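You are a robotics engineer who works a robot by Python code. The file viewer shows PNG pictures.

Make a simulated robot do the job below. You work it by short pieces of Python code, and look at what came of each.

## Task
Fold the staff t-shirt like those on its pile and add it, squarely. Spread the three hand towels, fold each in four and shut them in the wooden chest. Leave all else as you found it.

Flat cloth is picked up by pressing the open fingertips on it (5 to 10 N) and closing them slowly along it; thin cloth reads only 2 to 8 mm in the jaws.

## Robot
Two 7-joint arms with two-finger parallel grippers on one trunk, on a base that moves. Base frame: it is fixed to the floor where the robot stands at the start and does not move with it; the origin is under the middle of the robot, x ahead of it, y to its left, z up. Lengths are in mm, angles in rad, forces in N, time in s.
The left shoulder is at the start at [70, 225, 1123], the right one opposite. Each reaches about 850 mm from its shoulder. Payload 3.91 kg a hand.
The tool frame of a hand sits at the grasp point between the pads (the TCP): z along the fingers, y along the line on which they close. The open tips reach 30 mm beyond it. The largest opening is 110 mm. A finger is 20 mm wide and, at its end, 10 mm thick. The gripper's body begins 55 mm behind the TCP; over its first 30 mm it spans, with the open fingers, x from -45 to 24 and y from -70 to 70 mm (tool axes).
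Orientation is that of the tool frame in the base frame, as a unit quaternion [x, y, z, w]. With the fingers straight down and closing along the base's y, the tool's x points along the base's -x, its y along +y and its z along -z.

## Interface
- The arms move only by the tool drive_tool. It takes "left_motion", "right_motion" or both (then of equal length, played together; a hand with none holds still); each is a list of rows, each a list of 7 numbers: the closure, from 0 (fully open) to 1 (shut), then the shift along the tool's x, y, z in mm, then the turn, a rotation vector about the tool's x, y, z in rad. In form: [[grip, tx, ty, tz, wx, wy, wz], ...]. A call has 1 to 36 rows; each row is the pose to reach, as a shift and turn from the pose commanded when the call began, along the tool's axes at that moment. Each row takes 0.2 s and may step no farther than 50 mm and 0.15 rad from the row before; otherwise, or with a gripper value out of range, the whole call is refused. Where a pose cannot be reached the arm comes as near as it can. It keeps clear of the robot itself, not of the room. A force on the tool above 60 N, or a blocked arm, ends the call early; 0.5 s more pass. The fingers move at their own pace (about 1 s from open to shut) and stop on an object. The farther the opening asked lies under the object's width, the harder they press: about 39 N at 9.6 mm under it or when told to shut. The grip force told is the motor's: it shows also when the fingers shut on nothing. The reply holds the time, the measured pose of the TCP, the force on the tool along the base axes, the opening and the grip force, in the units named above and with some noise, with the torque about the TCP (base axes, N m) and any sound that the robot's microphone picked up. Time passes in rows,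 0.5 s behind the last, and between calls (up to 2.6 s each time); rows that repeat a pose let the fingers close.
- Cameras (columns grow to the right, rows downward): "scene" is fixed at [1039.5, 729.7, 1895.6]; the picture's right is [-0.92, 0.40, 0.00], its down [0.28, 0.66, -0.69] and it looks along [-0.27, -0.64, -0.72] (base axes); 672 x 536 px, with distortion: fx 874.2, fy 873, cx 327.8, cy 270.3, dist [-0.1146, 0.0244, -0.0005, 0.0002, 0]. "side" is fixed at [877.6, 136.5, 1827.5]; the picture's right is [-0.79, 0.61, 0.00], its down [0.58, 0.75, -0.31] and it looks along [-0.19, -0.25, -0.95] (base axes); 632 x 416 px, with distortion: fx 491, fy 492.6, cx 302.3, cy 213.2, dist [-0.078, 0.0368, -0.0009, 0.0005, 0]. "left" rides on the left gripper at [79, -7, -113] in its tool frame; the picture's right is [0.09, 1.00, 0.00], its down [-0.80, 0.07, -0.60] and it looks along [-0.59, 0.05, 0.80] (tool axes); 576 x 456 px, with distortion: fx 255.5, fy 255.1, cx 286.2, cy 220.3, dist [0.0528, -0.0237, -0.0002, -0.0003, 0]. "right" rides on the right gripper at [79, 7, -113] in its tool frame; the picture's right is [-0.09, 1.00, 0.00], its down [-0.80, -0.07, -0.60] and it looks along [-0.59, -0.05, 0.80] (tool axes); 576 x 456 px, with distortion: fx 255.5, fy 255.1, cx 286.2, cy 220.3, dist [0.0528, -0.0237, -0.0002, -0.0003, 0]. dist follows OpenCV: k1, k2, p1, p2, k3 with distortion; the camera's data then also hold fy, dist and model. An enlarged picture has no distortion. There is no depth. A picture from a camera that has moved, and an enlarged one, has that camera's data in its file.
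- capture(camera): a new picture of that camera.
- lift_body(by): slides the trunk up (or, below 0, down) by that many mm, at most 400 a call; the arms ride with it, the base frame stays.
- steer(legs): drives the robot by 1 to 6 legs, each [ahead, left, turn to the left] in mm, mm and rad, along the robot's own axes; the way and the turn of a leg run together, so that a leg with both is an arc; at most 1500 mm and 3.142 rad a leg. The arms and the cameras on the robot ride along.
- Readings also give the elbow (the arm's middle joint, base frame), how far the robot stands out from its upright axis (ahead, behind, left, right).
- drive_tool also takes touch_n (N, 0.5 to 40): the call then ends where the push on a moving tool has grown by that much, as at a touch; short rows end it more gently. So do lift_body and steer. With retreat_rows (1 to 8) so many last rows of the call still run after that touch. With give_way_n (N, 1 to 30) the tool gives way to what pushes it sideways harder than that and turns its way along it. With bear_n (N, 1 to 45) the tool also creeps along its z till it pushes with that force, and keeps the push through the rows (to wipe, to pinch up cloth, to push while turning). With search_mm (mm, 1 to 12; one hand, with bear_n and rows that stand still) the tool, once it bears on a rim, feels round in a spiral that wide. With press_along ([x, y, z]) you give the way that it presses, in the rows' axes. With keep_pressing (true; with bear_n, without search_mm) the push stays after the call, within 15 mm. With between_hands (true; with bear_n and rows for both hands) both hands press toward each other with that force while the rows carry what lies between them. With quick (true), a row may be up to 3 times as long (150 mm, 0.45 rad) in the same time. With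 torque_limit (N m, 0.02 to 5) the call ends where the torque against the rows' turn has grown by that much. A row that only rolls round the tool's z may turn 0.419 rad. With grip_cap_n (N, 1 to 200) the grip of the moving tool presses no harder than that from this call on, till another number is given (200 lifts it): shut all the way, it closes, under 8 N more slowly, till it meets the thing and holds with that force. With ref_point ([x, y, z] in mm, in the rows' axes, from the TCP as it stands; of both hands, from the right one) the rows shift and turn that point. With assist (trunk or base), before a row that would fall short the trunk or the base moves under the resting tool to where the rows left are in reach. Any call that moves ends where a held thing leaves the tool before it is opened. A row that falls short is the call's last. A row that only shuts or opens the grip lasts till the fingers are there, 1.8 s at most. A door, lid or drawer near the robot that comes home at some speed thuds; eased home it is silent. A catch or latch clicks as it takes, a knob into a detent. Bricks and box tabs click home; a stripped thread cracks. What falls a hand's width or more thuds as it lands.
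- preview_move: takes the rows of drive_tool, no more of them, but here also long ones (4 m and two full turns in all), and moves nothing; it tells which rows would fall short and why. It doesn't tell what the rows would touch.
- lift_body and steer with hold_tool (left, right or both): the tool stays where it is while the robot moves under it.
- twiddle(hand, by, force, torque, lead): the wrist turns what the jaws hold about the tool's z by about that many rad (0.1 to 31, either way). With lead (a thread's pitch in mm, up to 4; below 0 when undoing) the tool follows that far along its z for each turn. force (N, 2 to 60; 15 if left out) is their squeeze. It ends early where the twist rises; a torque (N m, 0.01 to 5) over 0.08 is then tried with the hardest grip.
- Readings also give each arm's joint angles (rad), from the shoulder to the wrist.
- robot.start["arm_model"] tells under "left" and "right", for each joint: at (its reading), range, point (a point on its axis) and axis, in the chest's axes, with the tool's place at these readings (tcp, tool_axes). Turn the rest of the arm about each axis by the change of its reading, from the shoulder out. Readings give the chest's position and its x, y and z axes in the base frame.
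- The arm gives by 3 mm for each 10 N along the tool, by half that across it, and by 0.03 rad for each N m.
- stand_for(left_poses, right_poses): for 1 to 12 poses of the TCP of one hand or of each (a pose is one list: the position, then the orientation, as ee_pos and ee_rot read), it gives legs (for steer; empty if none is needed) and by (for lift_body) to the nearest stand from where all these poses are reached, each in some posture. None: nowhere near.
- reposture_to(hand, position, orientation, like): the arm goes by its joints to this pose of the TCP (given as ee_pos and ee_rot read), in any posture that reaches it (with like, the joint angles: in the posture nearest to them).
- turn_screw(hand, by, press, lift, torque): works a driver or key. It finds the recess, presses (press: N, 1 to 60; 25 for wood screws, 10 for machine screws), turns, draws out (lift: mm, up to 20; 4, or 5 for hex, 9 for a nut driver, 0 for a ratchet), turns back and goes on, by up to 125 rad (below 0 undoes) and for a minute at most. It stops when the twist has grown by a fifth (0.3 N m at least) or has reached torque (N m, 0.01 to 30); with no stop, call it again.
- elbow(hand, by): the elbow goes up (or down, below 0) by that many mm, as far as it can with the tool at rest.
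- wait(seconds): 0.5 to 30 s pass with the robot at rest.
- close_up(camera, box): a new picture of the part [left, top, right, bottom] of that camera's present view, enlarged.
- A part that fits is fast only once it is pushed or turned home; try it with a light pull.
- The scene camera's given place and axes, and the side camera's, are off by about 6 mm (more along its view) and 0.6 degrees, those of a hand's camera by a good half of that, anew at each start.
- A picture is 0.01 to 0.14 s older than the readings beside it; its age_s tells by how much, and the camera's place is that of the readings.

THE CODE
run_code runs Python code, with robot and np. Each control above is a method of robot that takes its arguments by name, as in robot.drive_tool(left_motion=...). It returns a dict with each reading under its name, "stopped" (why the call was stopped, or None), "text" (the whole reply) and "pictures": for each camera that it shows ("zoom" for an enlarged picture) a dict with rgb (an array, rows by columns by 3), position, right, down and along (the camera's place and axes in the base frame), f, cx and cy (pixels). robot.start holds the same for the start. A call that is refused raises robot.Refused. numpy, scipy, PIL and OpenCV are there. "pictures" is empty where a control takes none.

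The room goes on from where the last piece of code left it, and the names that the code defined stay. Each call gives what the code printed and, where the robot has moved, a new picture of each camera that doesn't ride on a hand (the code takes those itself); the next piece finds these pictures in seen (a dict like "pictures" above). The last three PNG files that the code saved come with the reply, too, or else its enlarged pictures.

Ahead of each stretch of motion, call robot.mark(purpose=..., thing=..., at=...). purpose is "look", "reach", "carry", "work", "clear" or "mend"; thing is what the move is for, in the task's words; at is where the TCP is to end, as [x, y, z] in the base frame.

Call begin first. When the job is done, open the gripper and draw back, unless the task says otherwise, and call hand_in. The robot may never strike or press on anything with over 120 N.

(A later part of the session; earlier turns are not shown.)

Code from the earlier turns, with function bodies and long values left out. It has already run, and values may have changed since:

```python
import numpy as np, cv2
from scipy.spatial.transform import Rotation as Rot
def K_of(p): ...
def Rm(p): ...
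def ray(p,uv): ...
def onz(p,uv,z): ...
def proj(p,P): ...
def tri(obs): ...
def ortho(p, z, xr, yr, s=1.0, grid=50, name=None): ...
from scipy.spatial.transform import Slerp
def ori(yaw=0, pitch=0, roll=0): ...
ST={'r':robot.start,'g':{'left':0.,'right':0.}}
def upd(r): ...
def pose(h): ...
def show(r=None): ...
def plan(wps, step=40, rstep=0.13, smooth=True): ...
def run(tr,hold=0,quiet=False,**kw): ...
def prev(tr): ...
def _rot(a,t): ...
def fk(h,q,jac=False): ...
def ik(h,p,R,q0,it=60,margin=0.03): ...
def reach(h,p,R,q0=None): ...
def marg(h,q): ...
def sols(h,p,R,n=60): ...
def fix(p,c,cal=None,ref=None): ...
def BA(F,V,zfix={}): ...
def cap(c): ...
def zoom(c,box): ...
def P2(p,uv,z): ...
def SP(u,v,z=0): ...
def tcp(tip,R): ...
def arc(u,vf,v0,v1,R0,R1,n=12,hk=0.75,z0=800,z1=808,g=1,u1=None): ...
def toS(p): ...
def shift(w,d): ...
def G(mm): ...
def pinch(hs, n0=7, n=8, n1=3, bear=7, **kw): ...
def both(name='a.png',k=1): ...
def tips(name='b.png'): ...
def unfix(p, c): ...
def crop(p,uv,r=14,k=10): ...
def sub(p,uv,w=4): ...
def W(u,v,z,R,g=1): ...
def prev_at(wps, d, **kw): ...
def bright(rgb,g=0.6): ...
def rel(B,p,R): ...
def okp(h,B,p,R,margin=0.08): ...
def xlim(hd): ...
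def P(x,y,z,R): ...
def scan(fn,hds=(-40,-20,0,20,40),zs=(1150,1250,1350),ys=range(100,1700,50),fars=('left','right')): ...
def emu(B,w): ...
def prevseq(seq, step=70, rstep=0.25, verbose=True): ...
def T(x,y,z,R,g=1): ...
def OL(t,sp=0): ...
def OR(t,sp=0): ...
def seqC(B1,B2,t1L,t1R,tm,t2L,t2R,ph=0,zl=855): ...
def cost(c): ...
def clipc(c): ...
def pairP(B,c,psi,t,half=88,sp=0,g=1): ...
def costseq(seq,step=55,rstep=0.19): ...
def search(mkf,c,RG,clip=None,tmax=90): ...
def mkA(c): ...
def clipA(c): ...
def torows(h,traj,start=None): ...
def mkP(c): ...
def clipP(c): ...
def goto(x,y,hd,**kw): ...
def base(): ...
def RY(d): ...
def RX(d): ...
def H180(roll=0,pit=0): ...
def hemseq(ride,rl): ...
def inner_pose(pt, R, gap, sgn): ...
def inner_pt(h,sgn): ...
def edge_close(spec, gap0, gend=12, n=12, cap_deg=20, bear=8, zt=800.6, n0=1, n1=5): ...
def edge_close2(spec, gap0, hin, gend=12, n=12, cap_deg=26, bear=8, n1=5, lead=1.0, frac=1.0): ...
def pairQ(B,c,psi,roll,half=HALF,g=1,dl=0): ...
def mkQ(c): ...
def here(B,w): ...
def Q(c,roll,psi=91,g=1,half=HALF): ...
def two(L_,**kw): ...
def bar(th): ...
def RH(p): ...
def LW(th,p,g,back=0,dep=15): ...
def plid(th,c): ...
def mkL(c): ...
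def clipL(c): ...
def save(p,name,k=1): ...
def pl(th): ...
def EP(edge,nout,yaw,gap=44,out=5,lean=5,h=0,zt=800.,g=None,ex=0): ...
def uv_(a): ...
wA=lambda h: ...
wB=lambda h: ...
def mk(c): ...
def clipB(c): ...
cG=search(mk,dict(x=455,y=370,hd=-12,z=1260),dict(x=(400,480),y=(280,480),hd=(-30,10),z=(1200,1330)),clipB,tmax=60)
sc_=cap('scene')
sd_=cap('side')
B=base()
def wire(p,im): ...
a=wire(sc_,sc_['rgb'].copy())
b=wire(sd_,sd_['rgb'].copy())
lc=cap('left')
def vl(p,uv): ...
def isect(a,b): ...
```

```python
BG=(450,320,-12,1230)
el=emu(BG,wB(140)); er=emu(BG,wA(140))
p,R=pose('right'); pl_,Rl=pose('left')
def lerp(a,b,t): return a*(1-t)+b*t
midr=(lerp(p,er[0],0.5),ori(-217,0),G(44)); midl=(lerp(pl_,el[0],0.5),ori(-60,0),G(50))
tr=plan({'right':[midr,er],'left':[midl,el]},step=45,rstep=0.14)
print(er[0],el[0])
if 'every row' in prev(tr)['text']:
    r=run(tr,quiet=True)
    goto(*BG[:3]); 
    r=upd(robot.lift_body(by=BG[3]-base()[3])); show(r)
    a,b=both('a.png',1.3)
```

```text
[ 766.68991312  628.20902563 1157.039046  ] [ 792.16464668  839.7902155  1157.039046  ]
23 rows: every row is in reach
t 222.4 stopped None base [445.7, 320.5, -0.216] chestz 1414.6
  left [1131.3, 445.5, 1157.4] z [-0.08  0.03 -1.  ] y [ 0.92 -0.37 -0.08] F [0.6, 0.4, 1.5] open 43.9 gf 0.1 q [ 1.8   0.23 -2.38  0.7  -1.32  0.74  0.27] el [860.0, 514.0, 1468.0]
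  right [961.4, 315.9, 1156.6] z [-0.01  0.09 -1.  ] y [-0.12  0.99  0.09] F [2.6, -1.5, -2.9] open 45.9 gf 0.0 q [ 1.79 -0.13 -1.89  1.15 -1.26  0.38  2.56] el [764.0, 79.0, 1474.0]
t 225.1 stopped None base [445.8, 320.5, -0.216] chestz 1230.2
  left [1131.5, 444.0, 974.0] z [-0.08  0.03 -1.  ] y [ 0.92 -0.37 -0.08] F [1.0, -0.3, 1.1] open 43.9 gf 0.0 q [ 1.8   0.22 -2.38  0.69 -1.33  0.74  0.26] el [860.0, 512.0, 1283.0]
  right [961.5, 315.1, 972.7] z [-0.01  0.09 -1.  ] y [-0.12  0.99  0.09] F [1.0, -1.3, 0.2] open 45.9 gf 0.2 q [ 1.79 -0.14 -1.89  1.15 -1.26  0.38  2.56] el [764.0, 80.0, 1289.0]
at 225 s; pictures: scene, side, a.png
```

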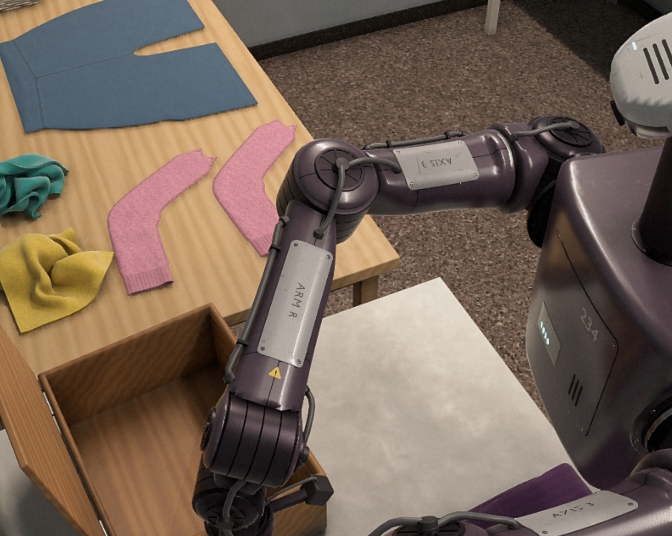

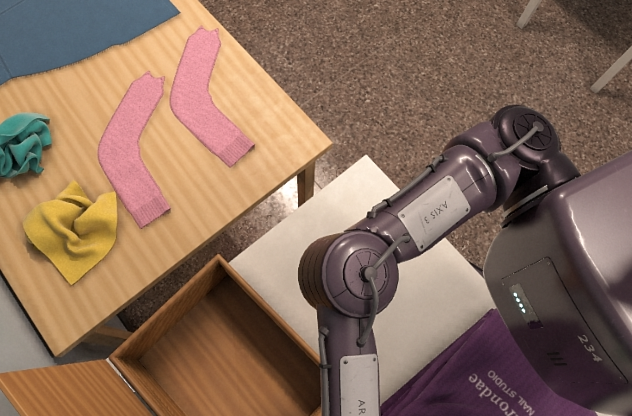

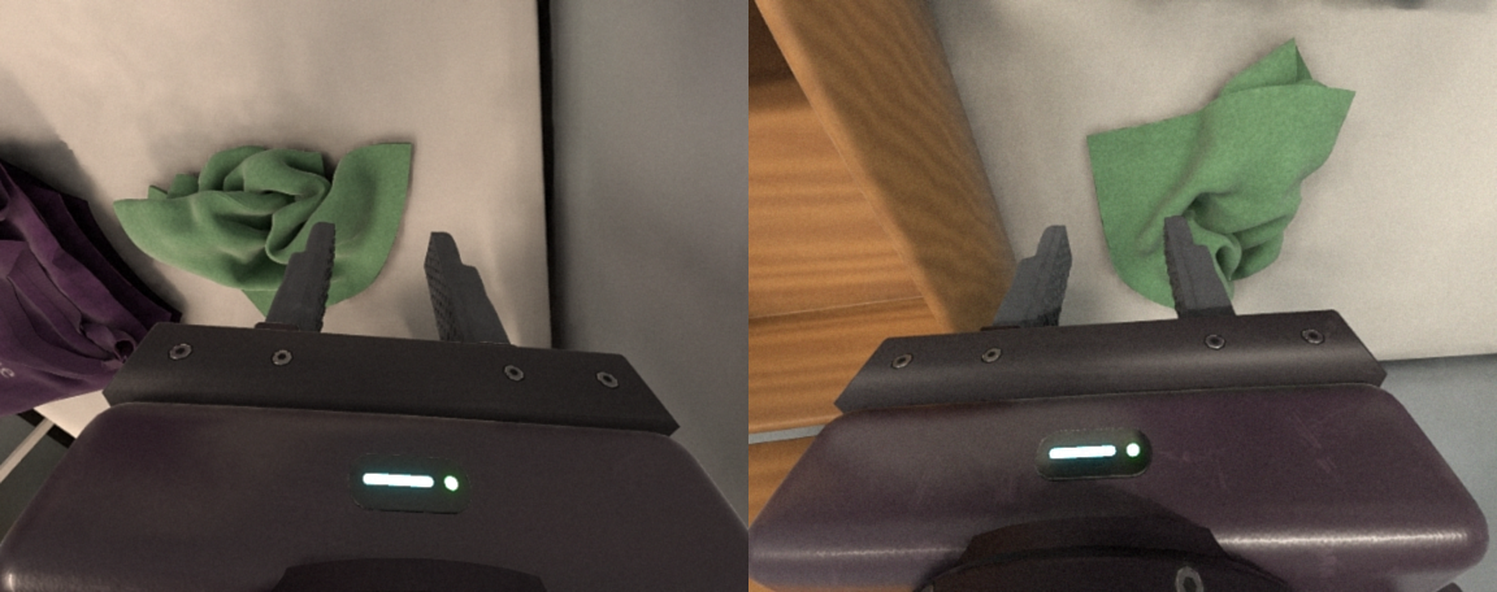

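```python
za_=zoom('left',[200,70,380,212]); zb_=zoom('right',[220,60,400,202])
def feet(im,w,xr,yr,s,gap=None):
    p,R,g=w; gap=(1-g)*110 if gap is None else gap
    for sg in(-1,1):
        P=np.array([p+R.apply([a,sg*(gap/2+b),30]) for a,b in((-10,0),(10,0),(10,10),(-10,10))])
        cv2.polylines(im,[np.int32(np.c_[(yr[1]-P[:,1])*s,(xr[1]-P[:,0])*s])],True,(255,255,0),1)
    return im
o1=feet(ortho(za_,804.5,(1050,1200),(380,530),4,25),wB(0),(1050,1200),(380,530),4)
o2=feet(ortho(zb_,804.5,(900,1050),(260,410),4,25),wA(0),(900,1050),(260,410),4)
save(np.hstack([o1,o2]),'a.png'); save(np.hstack([za_['rgb'],zb_['rgb']]),'b.png',1.3)
```

```text
at 225 s; pictures: a.png, b.png
```

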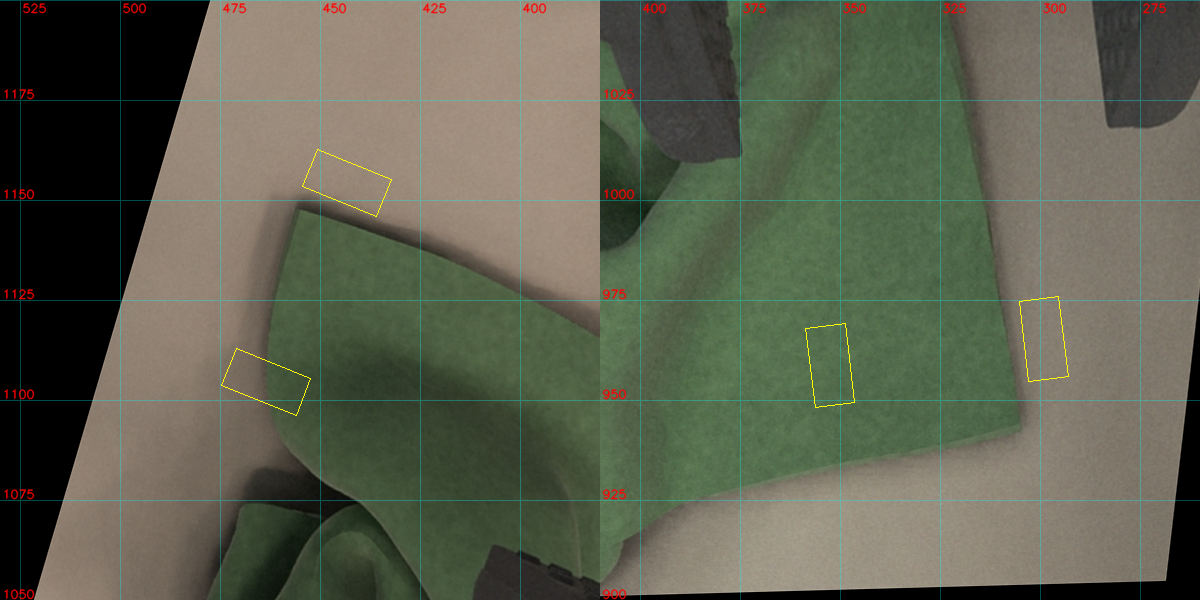

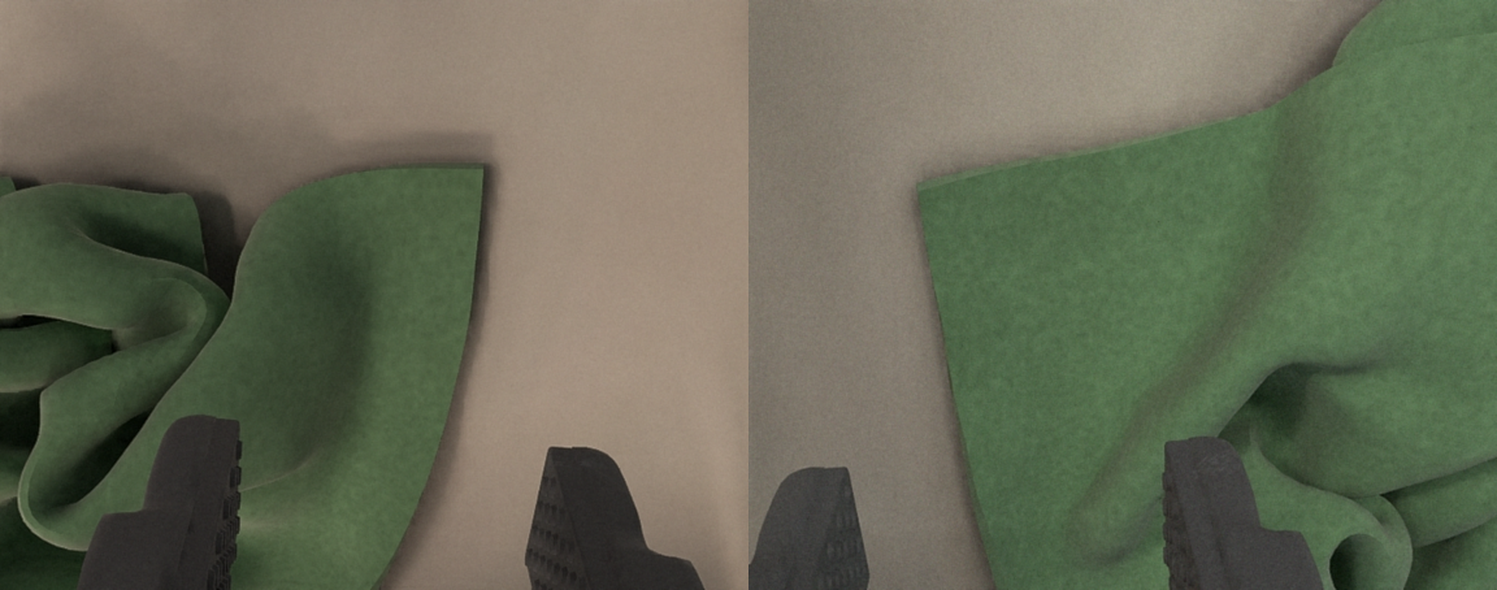

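```python
wA=lambda h:EP([961,308],uv_(-80),10,gap=46,out=5,h=h); wB=lambda h:EP([1141,437],uv_(-19),-109,gap=46,out=9,h=h)
tr=plan({'left':[wB(40),wB(3)],'right':[wA(40),wA(3)]},step=[40,15])
robot.mark(purpose='reach',thing='green hand towel',at=[float(v) for v in wA(0)[0]])
if 'every row' in prev(tr)['text']:
    r=run(tr); tips('a.png')
```

```text
6 rows: every row is in reach
t 227.5 stopped None base [445.8, 320.5, -0.216] chestz 1229.5
  left [1131.6, 441.1, 834.1] z [-0.08  0.03 -1.  ] y [ 0.94 -0.33 -0.09] F [-0.7, -0.5, 1.2] open 46.9 gf 0.1 q [ 1.46  0.1  -2.47  0.4  -1.1   0.78  0.38] el [857.0, 478.0, 1182.0]
  right [958.8, 322.9, 834.3] z [-0.02  0.08 -1.  ] y [-0.18  0.98  0.08] F [3.4, -1.4, -1.3] open 45.9 gf 0.2 q [ 1.53 -0.25 -2.07  0.95 -1.08  0.3   2.46] el [768.0, 110.0, 1209.0]
  > left joints allow a turn about the tool's z of: [3.491, -2.618]
  > right joints allow a turn about the tool's z of: [0.873, -1.745]
at 227 s; pictures: scene, side, a.png
```

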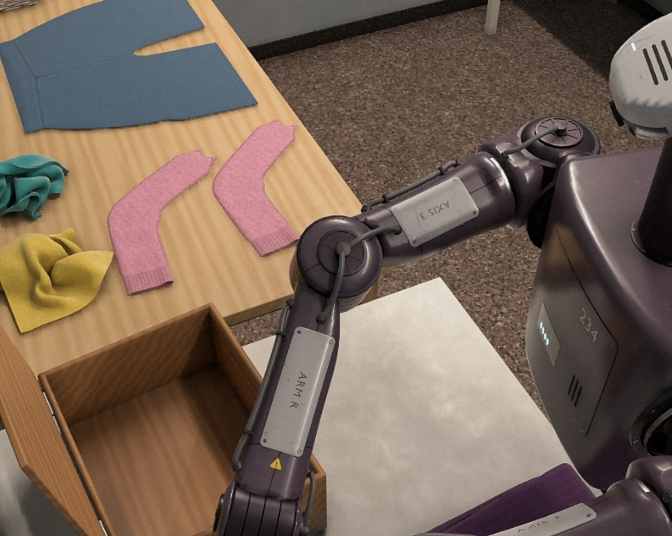

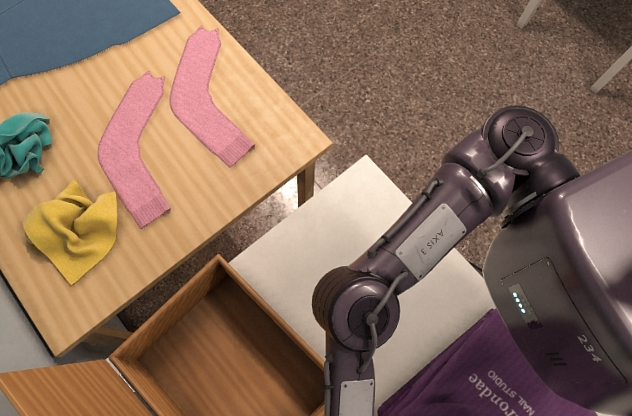

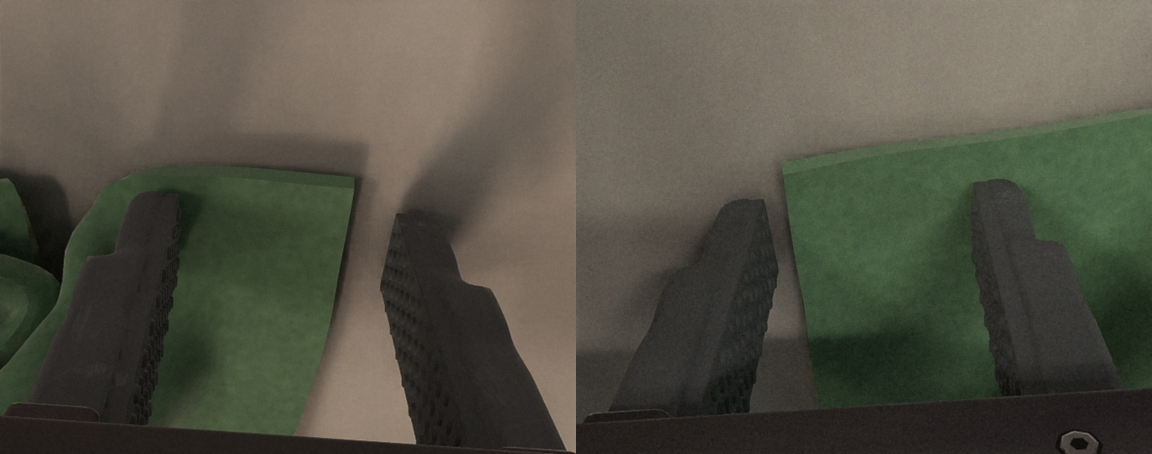

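```python
def epinch(spec,gap0,hin=3.5,gend=8,n0=4,n=9,n1=3,cap_deg=10,bear=7,frac=1.0,dry=False):
    a={}
    for h,sgn in spec.items():
        g0=gap0[h] if isinstance(gap0,dict) else gap0; hi=hin[h] if isinstance(hin,dict) else hin
        p0,R0=pose(h); yv=R0.apply([0,sgn,0]); th0=np.arcsin(yv[2]); d=np.r_[yv[:2],0]; d/=np.linalg.norm(d)
        ax=np.cross(yv,[0,0,1]); ax/=np.linalg.norm(ax)
        po=p0+R0.apply([0,-sgn*(g0/2+5),30]); tr=[(p0,R0,ST['g'][h])]*n0
        for i in range(n+n1):
            gc=g0*(1-min((i+1)/n,1)); gap=max(gc,gend); gl=max(g0*(1-min(i/n,1)),gend) if i<n else gend
            th=min(np.arctan(hi/(gl+6)),np.radians(cap_deg)); th=max(th,th0)
            R=Rot.from_rotvec(ax*(th-th0))*R0
            tr.append((po+d*(g0-gl)*frac-R.apply([0,-sgn*(gl/2+5),30]),R,G(gc)))
        a[h+'_motion']=torows(h,tr)
    if dry: print(robot.preview_move(**a)['text']); return
    for h in spec: ST['g'][h]=1.
    r=upd(robot.drive_tool(**a,bear_n=bear)); show(r); return r
epinch({'left':-1,'right':1},46,dry=True)
robot.mark(purpose='work',thing='green hand towel',at=[float(v) for v in wA(0)[0]])
r=epinch({'left':-1,'right':1},46); tips('a.png')
```

```text
left hand would fall short: row 16 (row 16: joint 3 at its end (1 is at the shoulder); short by 3.0 mm and 0.017 rad; another posture of the arm reaches the last pose; with assist the robot looks for a place from which the rows are in reach)
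t 230.6 stopped None base [445.8, 320.5, -0.216] chestz 1229.5
  left [1117.5, 443.6, 831.6] z [-0.13  0.04 -0.99] y [ 0.94 -0.32 -0.14] F [1.8, -0.1, 3.6] open 11.2 gf 3.7 q [ 1.45  0.09 -2.52  0.38 -1.13  0.85  0.37] el [856.0, 474.0, 1178.0]
  right [957.4, 333.2, 832.3] z [-0.03  0.15 -0.99] y [-0.17  0.97  0.15] F [-0.6, -6.4, 7.5] open 11.9 gf 6.4 q [ 1.51 -0.22 -2.04  0.95 -1.04  0.3   2.44] el [768.0, 104.0, 1202.0]
  > left hand out of reach, approached as far as the arm can: row 11 (row 11: joint 3 at its end (1 is at the shoulder); short by 1.0 mm and 0.017 rad)
  > left joints allow a turn about the tool's z of: [0.0, -0.175]
  > right joints allow a turn about the tool's z of: [1.047, -1.92]
at 231 s; pictures: scene, side, a.png
```

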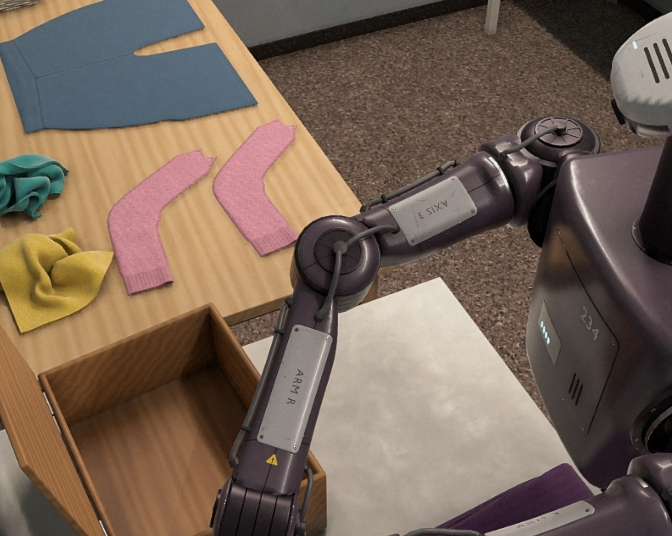

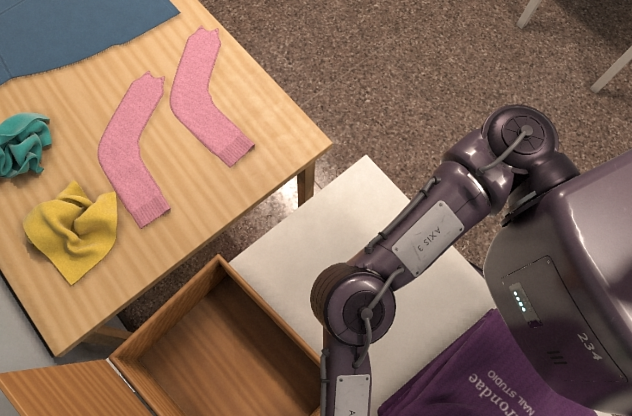

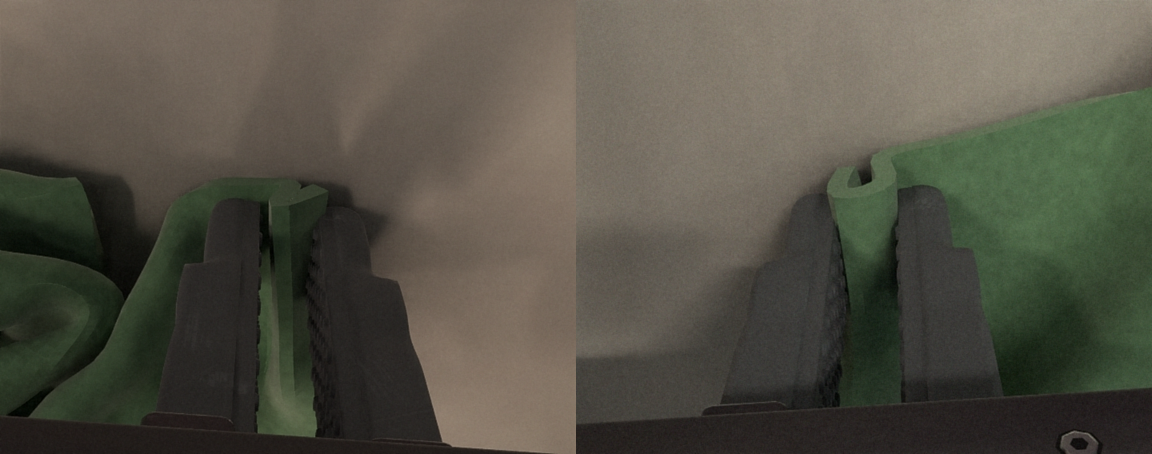

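```python
def TW(c,z,ua,d,ph,g=1,tw=0):
    """two hands holding an edge: centre c (tips), ua = direction the fingers lean to, d apart, ph lean (deg)"""
    u=np.r_[uv_(ua),0]; v=np.r_[uv_(ua+90),0]; c=np.r_[c[:2],z]
    Rl=Rot.from_rotvec(-v*np.radians(ph))
    L=Rl*ori(ua-90+tw,0); R=Rl*ori(ua+90-tw,0)
    return (tcp(c+v*d/2,L),L,g),(tcp(c-v*d/2,R),R,g)
def mkl(c,Lh=470):
    B=(c['x'],c['y'],c['hd'],c['z']); u=uv_(c['u'])
    E=np.array(B[:2])+Rot.from_euler('z',B[2],degrees=True).apply([c['ex'],c['ey'],0])[:2]
    seq=[]
    for t in(0,0.33,0.66,1):
        seq.append((B,)+TW(E+u*c['tr']*(1-t),825+Lh*(1-t),c['u'],240,lerp(c['p0'],c['p1'],t)))
    return seq
for u,ex,ey,trv,p0,p1,z in[(70,420,-60,380,70,30,1300),(70,380,-60,420,70,25,1300),(55,340,0,470,75,25,1300),(55,320,0,470,75,15,1300),(65,350,-40,450,75,20,1300),(65,350,-40,450,75,30,1350)]:
    print(u,ex,ey,trv,p0,p1,z); prevseq(mkl(dict(x=350,y=500,hd=55,z=z,u=u,ex=ex,ey=ey,tr=trv,p0=p0,p1=p1)))
```

```text
70 420 -60 380 70 30 1300
  wp rows [8, 11, 14, 17] every row is in reach
70 380 -60 420 70 25 1300
  wp rows [8, 11, 14, 17] every row is in reach
55 340 0 470 75 25 1300
  wp rows [8, 11, 14, 17] every row is in reach
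55 320 0 470 75 15 1300
  wp rows [8, 11, 14, 17] every row is in reach
65 350 -40 450 75 20 1300
  wp rows [8, 11, 14, 17] every row is in reach
65 350 -40 450 75 30 1350
  wp rows [8, 11, 14, 17] every row is in reach
at 231 s; pictures: scene, side
```

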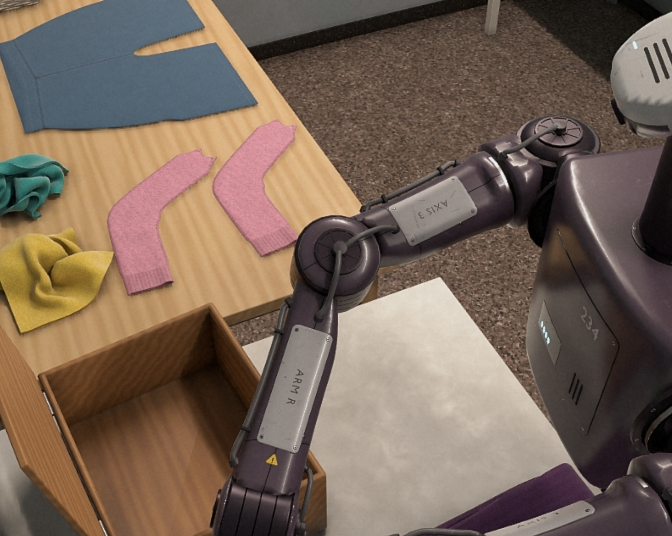

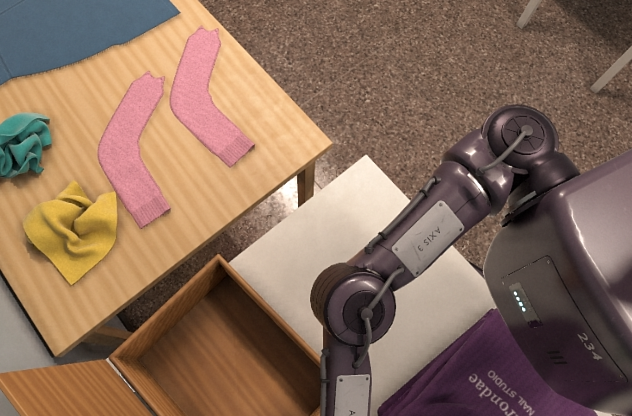

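```python
for u,ex,ey,trv,p0,p1,z in[(70,340,-60,530,80,25,1300),(70,320,-100,540,80,25,1300),(75,350,-100,540,80,25,1300),(85,380,-130,540,80,25,1300),(95,380,-130,540,80,25,1300),(100,380,-200,540,80,25,1300),(70,340,-60,530,80,25,1240),(70,340,-60,530,60,25,1300)]:
    print(u,ex,ey,trv,p0,p1,z); prevseq(mkl(dict(x=350,y=500,hd=55,z=z,u=u,ex=ex,ey=ey,tr=trv,p0=p0,p1=p1)))
```

```text
70 340 -60 530 80 25 1300
  wp rows [8, 11, 15, 18] every row is in reach
70 320 -100 540 80 25 1300
  wp rows [8, 11, 15, 18] every row is in reach
75 350 -100 540 80 25 1300
  wp rows [9, 12, 15, 19] every row is in reach
85 380 -130 540 80 25 1300
  wp rows [9, 12, 16, 19] every row is in reach
95 380 -130 540 80 25 1300
  wp rows [9, 12, 16, 19] left hand would fall short: row 19 (row 19: the arm would meet the robot's body; short by 57.0 mm and 0.087 rad; another posture of the arm reaches the last pose) | right hand would fall short: row 9 (row 9: the arm is stretched; short by 3.0 mm and 0.017 rad; another posture of the arm reaches the last pose)
100 380 -200 540 80 25 1300
  wp rows [10, 13, 17, 20] left hand would fall short: row 14..20 (row 14: the arm would meet the robot's body; short by 18.0 mm and 0.017 rad; another posture of the arm reaches the last pose)
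70 340 -60 530 80 25 1240
  wp rows [9, 12, 16, 19] every row is in reach
70 340 -60 530 60 25 1300
  wp rows [9, 12, 15, 19] every row is in reach
at 231 s; pictures: scene, side
```

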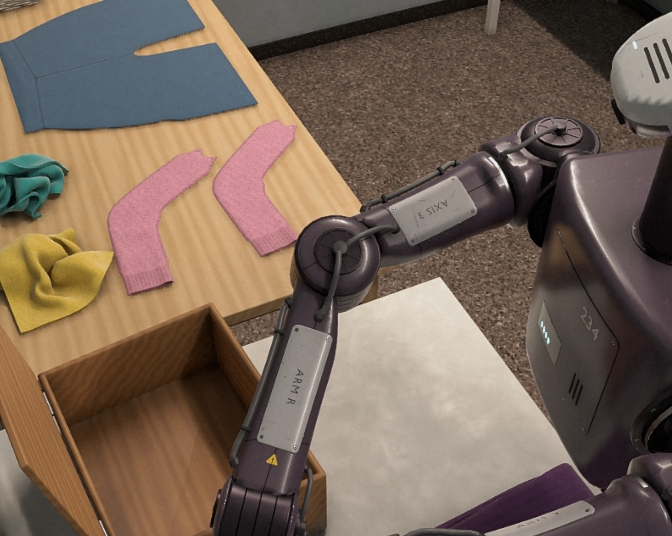

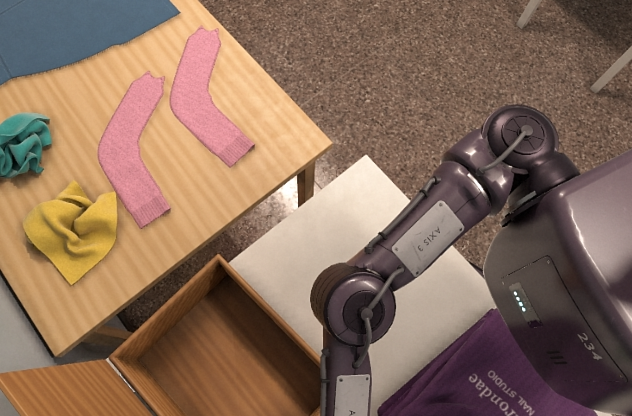

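```python
r=upd(robot.drive_tool(left_motion=[[1,0,0,0,0,0,0]],right_motion=[[1,0,0,0,0,0,0]])); print(r['left_opening'],r['right_opening'],r['left_gripper_force'],r['right_gripper_force'])
pL,RL=pose('left'); pR,RR=pose('right')
w1=((pL+[-6,2,22],RL,1),(pR+[0,2,22],RR,1))
w2=TW([1035,405],905,-42,215,3,tw=14); w3=TW([1022,420],1090,-22,236,28,tw=3); w4=TW([1010,430],1325,0,240,65)
W=[w1,w2,w3,w4]
tr=plan({'left':[w[0] for w in W],'right':[w[1] for w in W]},step=[15,30,40,40])
if 'every row' in prev(tr)['text']:
    robot.mark(purpose='carry',thing='green hand towel',at=[700,720,850])
    r=run(tr); a,b=both('a.png',1.3)
```

```text
4.4 5.4 39.2 27.2
17 rows: every row is in reach
t 236.6 stopped None base [445.8, 320.5, -0.216] chestz 1229.9
  left [983.5, 546.5, 1332.8] z [ 0.91 -0.   -0.42] y [ 0.42 -0.01  0.91] F [-0.6, 1.0, -0.5] open 4.1 gf 39.0 q [ 2.96  1.27 -2.09  2.23 -1.46 -0.22  1.03] el [651.0, 792.0, 1331.0]
  right [982.8, 312.2, 1334.7] z [ 0.9  -0.   -0.43] y [-0.43 -0.01 -0.9 ] F [0.9, -1.5, -3.5] open 4.1 gf 38.6 q [ 2.66  0.04 -1.86  1.68 -1.09 -0.08  1.53] el [613.0, 58.0, 1493.0]
  > left joints allow a turn about the tool's z of: [4.014, -1.92]
  > right joints allow a turn about the tool's z of: [1.571, -4.712]
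at 237 s; pictures: scene, side, a.png
```

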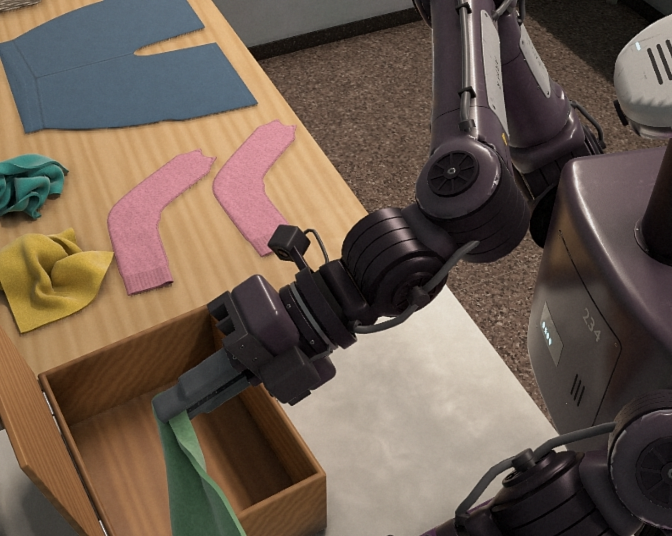

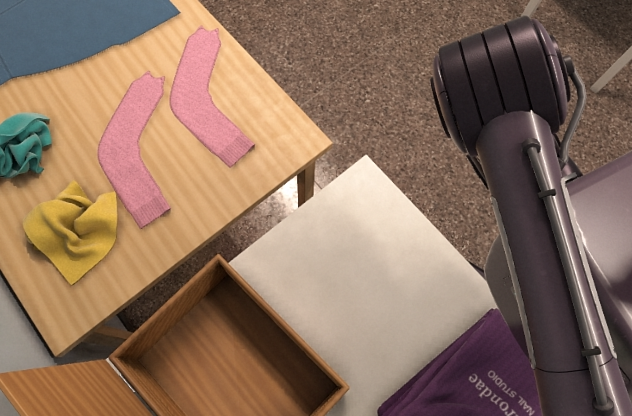

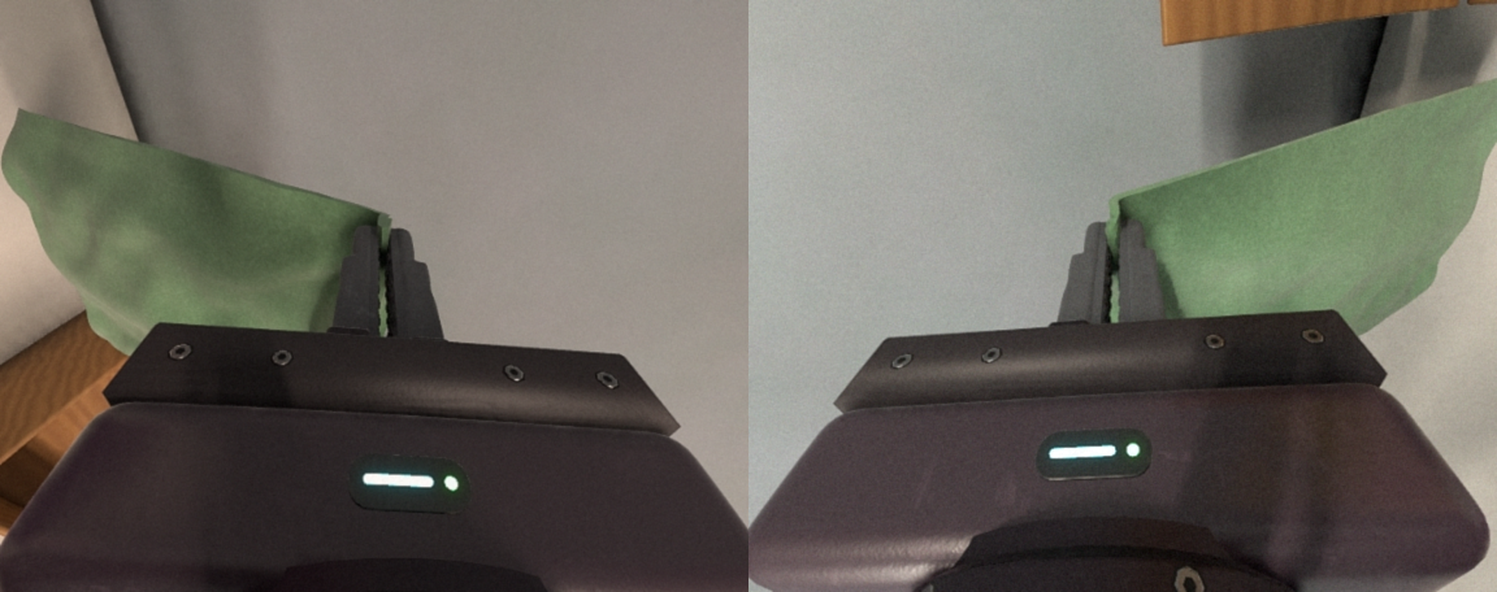

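```python
def onplane(p,uv,P0,n):
    v=ray(p,uv)[0]; o=np.array(p['position'],float); return o+v*((np.array(P0)-o)@n)/(v@n)
for uv in[(18,108),(2,160),(30,215),(90,320)]:
    print(uv,onplane(a,np.array(uv)/1.3,[1012,0,0],np.array([1,0,0])).round(),onplane(a,np.array(uv)/1.3,[0,565,0],np.array([0,1,0])).round())
for uv in[(1496,80),(1480,195),(1435,290),(1365,335)]:
    print(uv,onplane(b,np.array([uv[0]-749,uv[1]])/1.3,[1012,0,0],np.array([1,0,0])).round())
z1_=zoom('left',[0,50,300,290]); z2_=zoom('right',[276,30,576,270]); save(np.hstack([z1_['rgb'],z2_['rgb']]),'a.png',1.3)
```

```text
(18, 108) [1012.  568. 1048.] [1018.  565. 1033.]
(2, 160) [1012.  521.  984.] [ 955.  565. 1150.]
(30, 215) [1012.  472.  981.] [ 931.  565. 1220.]
(90, 320) [1012.  347.  985.] [ 907.  565. 1289.]
(1496, 80) [1012.  278. 1031.]
(1480, 195) [1012.  378.  959.]
(1435, 290) [1012.  497.  936.]
(1365, 335) [1012.  517. 1041.]
at 240 s; pictures: a.png
```

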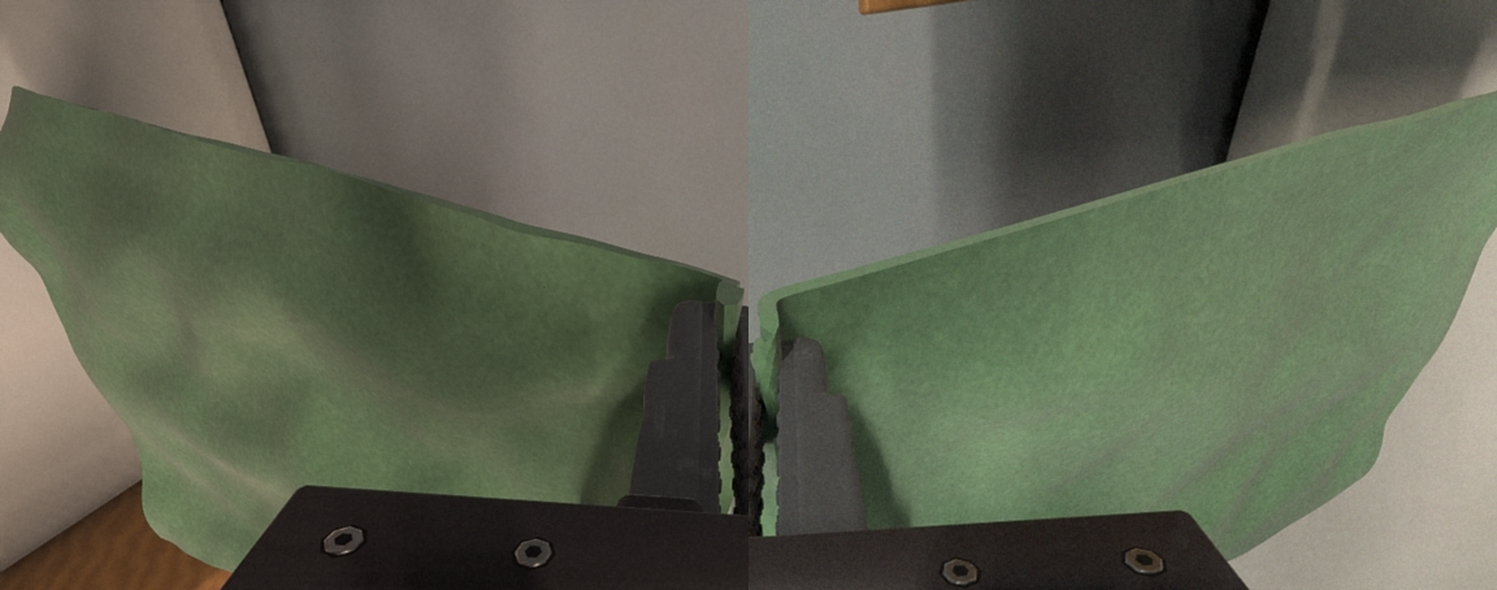

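```python
a,b=both('a.png',1.3)
print(tri([(z1_,np.array([14,87])/1.3),(z2_,np.array([1375-749,465])/1.3)]))
def epi(p1,uv,p2,im,ts=np.arange(200,900,50),k=1):
    v=ray(p1,uv)[0]; v/=np.linalg.norm(v); P=np.array(p1['position'])+v*ts[:,None]; q=proj(p2,P)*k
    for Pi,qi in zip(P,q):
        if np.all(np.abs(qi)<5000):
            cv2.circle(im,tuple(np.int32(qi)),3,(255,0,0),-1); cv2.putText(im,'%d'%Pi[2],tuple(np.int32(qi+4)),0,0.45,(255,255,0),1,cv2.LINE_AA)
    return im
im=cv2.resize(z2_['rgb'],None,fx=2,fy=2); epi(z1_,np.array([14,87])/1.3,z2_,im,k=2); save(im,'b.png')
```

```text
(array([1051.4,  535.6,  868.1]), [18.8, 18.8])
at 240 s; pictures: a.png, b.png
```

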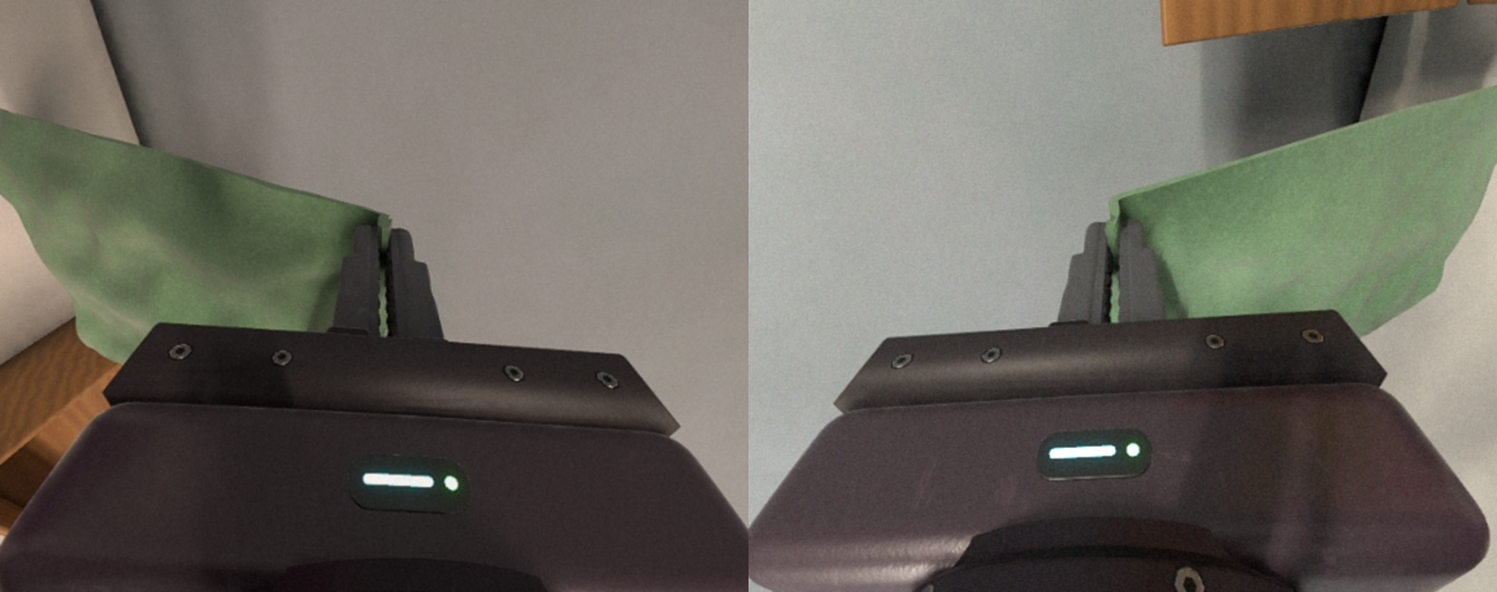

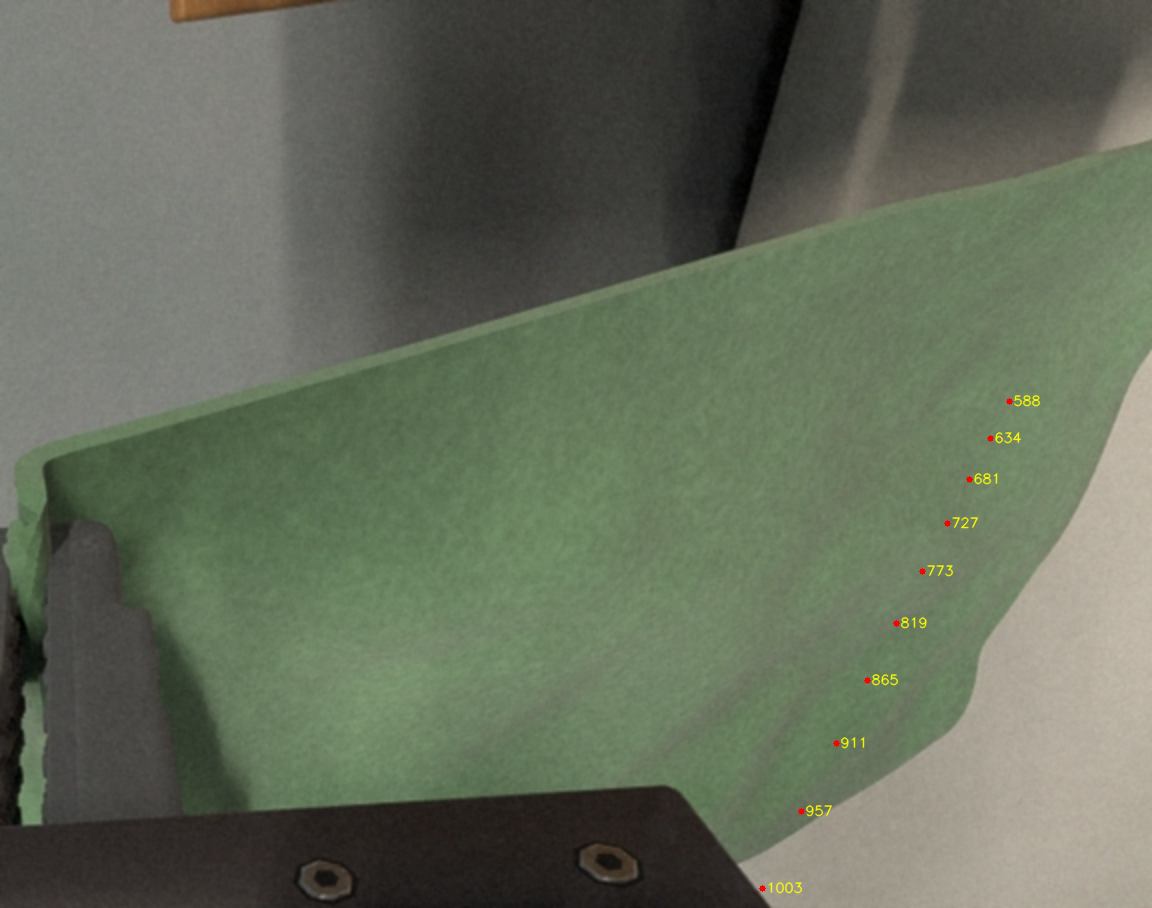

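```python
print(onplane(a,np.array([78,325])/1.3,[0,290,0],np.array([0,1,0])).round(), onplane(b,np.array([1440-749,285])/1.3,[0,565,0],np.array([0,1,0])).round())
for uv in[(0,110),(0,195),(20,215),(50,280),(75,295),(78,325)]: print(onplane(a,np.array(uv)/1.3,[1012,0,0],np.array([1,0,0])).round(),onplane(a,np.array(uv)/1.3,[0,0,850],np.array([0,0,1])).round())
for uv in[(1496,88),(1496,170),(1475,220),(1445,260),(1440,285)]: print(onplane(b,np.array([uv[0]-749,uv[1]])/1.3,[1012,0,0],np.array([1,0,0])).round(),onplane(b,np.array([uv[0]-749,uv[1]])/1.3,[0,0,850],np.array([0,0,1])).round())
```

```text
[1026.  290.  903.] [1050.  565.  806.]
[1012.  563. 1021.] [1077.  533.  850.]
[1012.  481.  942.] [1041.  451.  850.]
[1012.  466.  960.] [1048.  424.  850.]
[1012.  386.  943.] [1041.  334.  850.]
[1012.  381.  981.] [1057.  299.  850.]
[1012.  322.  947.] [1042.  252.  850.]
[1012.  284. 1025.] [1080.  310.  850.]
[1012.  356.  955.] [1046.  387.  850.]
[1012.  409.  939.] [1040.  445.  850.]
[1012.  450.  954.] [1046.  504.  850.]
[1012.  492.  931.] [1037.  539.  850.]
at 240 s; pictures: none, as the robot has not moved
```

```python
def plan2(wps,step=35,rstep=0.12,e0=3,e1=3,sm=0.6):
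    """like plan, with eased start and end and rounded corners"""
    K=6
    st=np.array(step,float)/K
    d=plan(wps,step=st,rstep=rstep/K,smooth=False); out={}
    m=len(next(iter(d.values()))); L=m/K
    n=int(np.ceil(L+e0/2+e1/2)); t=np.arange(n)+0.5
    v=np.minimum(1,np.minimum(t/e0 if e0 else 1+0*t,(n-t)/e1 if e1 else 1+0*t)); s=np.cumsum(v)/v.sum()*m
    from scipy.ndimage import gaussian_filter1d as gf
    for h,q in d.items():
        p0,R0=pose(h); P=np.array([p0]+[w[0] for w in q]); Gs=np.array([ST['g'][h]]+[w[2] for w in q]); sl=Slerp(np.arange(m+1),Rot.concatenate([R0]+[w[1] for w in q]))
        if sm:
            k=min(int(4*sm*K),m); PP=np.r_[2*P[0]-P[k:0:-1],P,2*P[-1]-P[-2:-k-2:-1] if k<m else 2*P[-1]-P[-2::-1]]; P=gf(PP,sm*K,axis=0,mode='nearest')[k:k+m+1]
            P[-1]=q[-1][0]
        out[h]=[(np.array([np.interp(x,np.arange(m+1),P[:,j]) for j in range(3)]),sl(min(x,m)),float(np.interp(x,np.arange(m+1),Gs))) for x in s]
    return out
def LR(W): return {'left':[w[0] for w in W],'right':[w[1] for w in W]}
goto(360,513,50)
UA=80; E=np.array([704,722.]); u=uv_(UA)
Wtop=TW(E+u*545,1325,UA,240,75)
tr=plan2(LR([Wtop]),step=40,e0=4,e1=5)
if 'every row' in prev(tr)['text']:
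    r=run(tr); a,b=both('a.png',1.3)
```

```text
t 243.6 stopped None base [360.6, 507.0, 0.862] chestz 1230.0
  left [411.1, 1090.6, 1333.1] z [ 0.43  0.8  -0.43] y [0.21 0.37 0.9 ] F [0.4, -0.5, -1.1] open 4.1 gf 38.7 q [ 2.96  1.26 -2.09  2.23 -1.47 -0.21  1.04] el [39.0, 914.0, 1334.0]
  right [616.9, 978.9, 1334.8] z [ 0.43  0.8  -0.43] y [-0.2  -0.38 -0.9 ] F [2.3, -0.6, -3.6] open 4.4 gf 39.0 q [ 2.66  0.04 -1.86  1.68 -1.09 -0.09  1.53] el [666.0, 533.0, 1493.0]
14 rows: right hand would fall short: row 11, 12, 13, 14 (row 11: joint 3 at its end (1 is at the shoulder); short by 6.0 mm and 0.0 rad; no clear posture reaches the last pose from here; it does with the base 100.0 mm ahead and 0.0 to the left; with assist the robot looks for a place from which the rows are in reach)
at 244 s; pictures: scene, side
```

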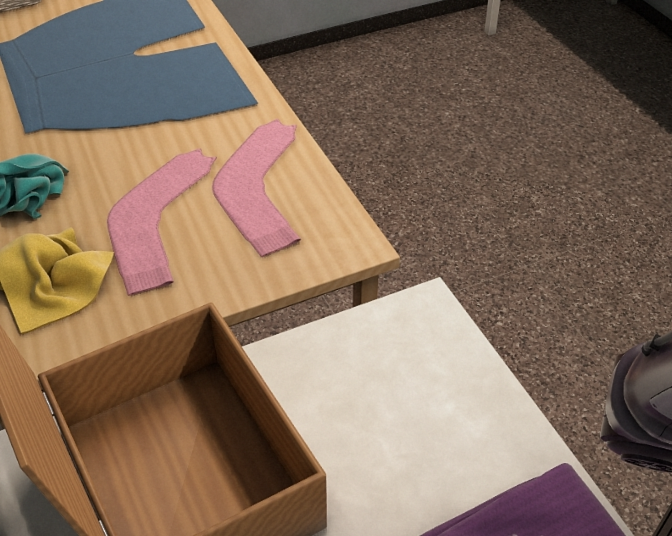

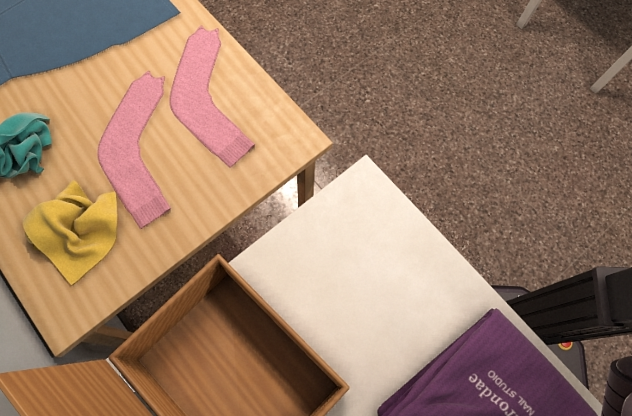

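```python
def layW(c):
    u=uv_(c['u']); E=np.array([c['ex'],c['ey']])
    return [TW(E+u*c['tr'],1305,c['u'],240,c['p0']),TW(E+u*(c['tr']-170),1305-165,c['u'],240,lerp(c['p0'],c['p1'],0.3)),TW(E+u*(c['tr']-340),1305-325,c['u'],240,lerp(c['p0'],c['p1'],0.6)),TW(E+u*(c['tr']-480),838,c['u'],240,lerp(c['p0'],c['p1'],0.95)),TW(E,818,c['u'],240,c['p1'])]
def mk(c): B=base(); return [(B,)+w for w in layW(c)]
cL=search(mk,dict(u=77,ex=690,ey=700,tr=545,p0=80,p1=30),dict(u=(70,82),ex=(660,730),ey=(690,740),tr=(535,560),p0=(65,88),p1=(25,35)),tmax=60)
```

```text
0 {'u': 71, 'ex': 719, 'ey': 694, 'tr': 542, 'p0': 76, 'p1': 28}
  wp rows [8, 12, 16, 20, 21] every row is in reach
at 246 s; pictures: scene, side
```

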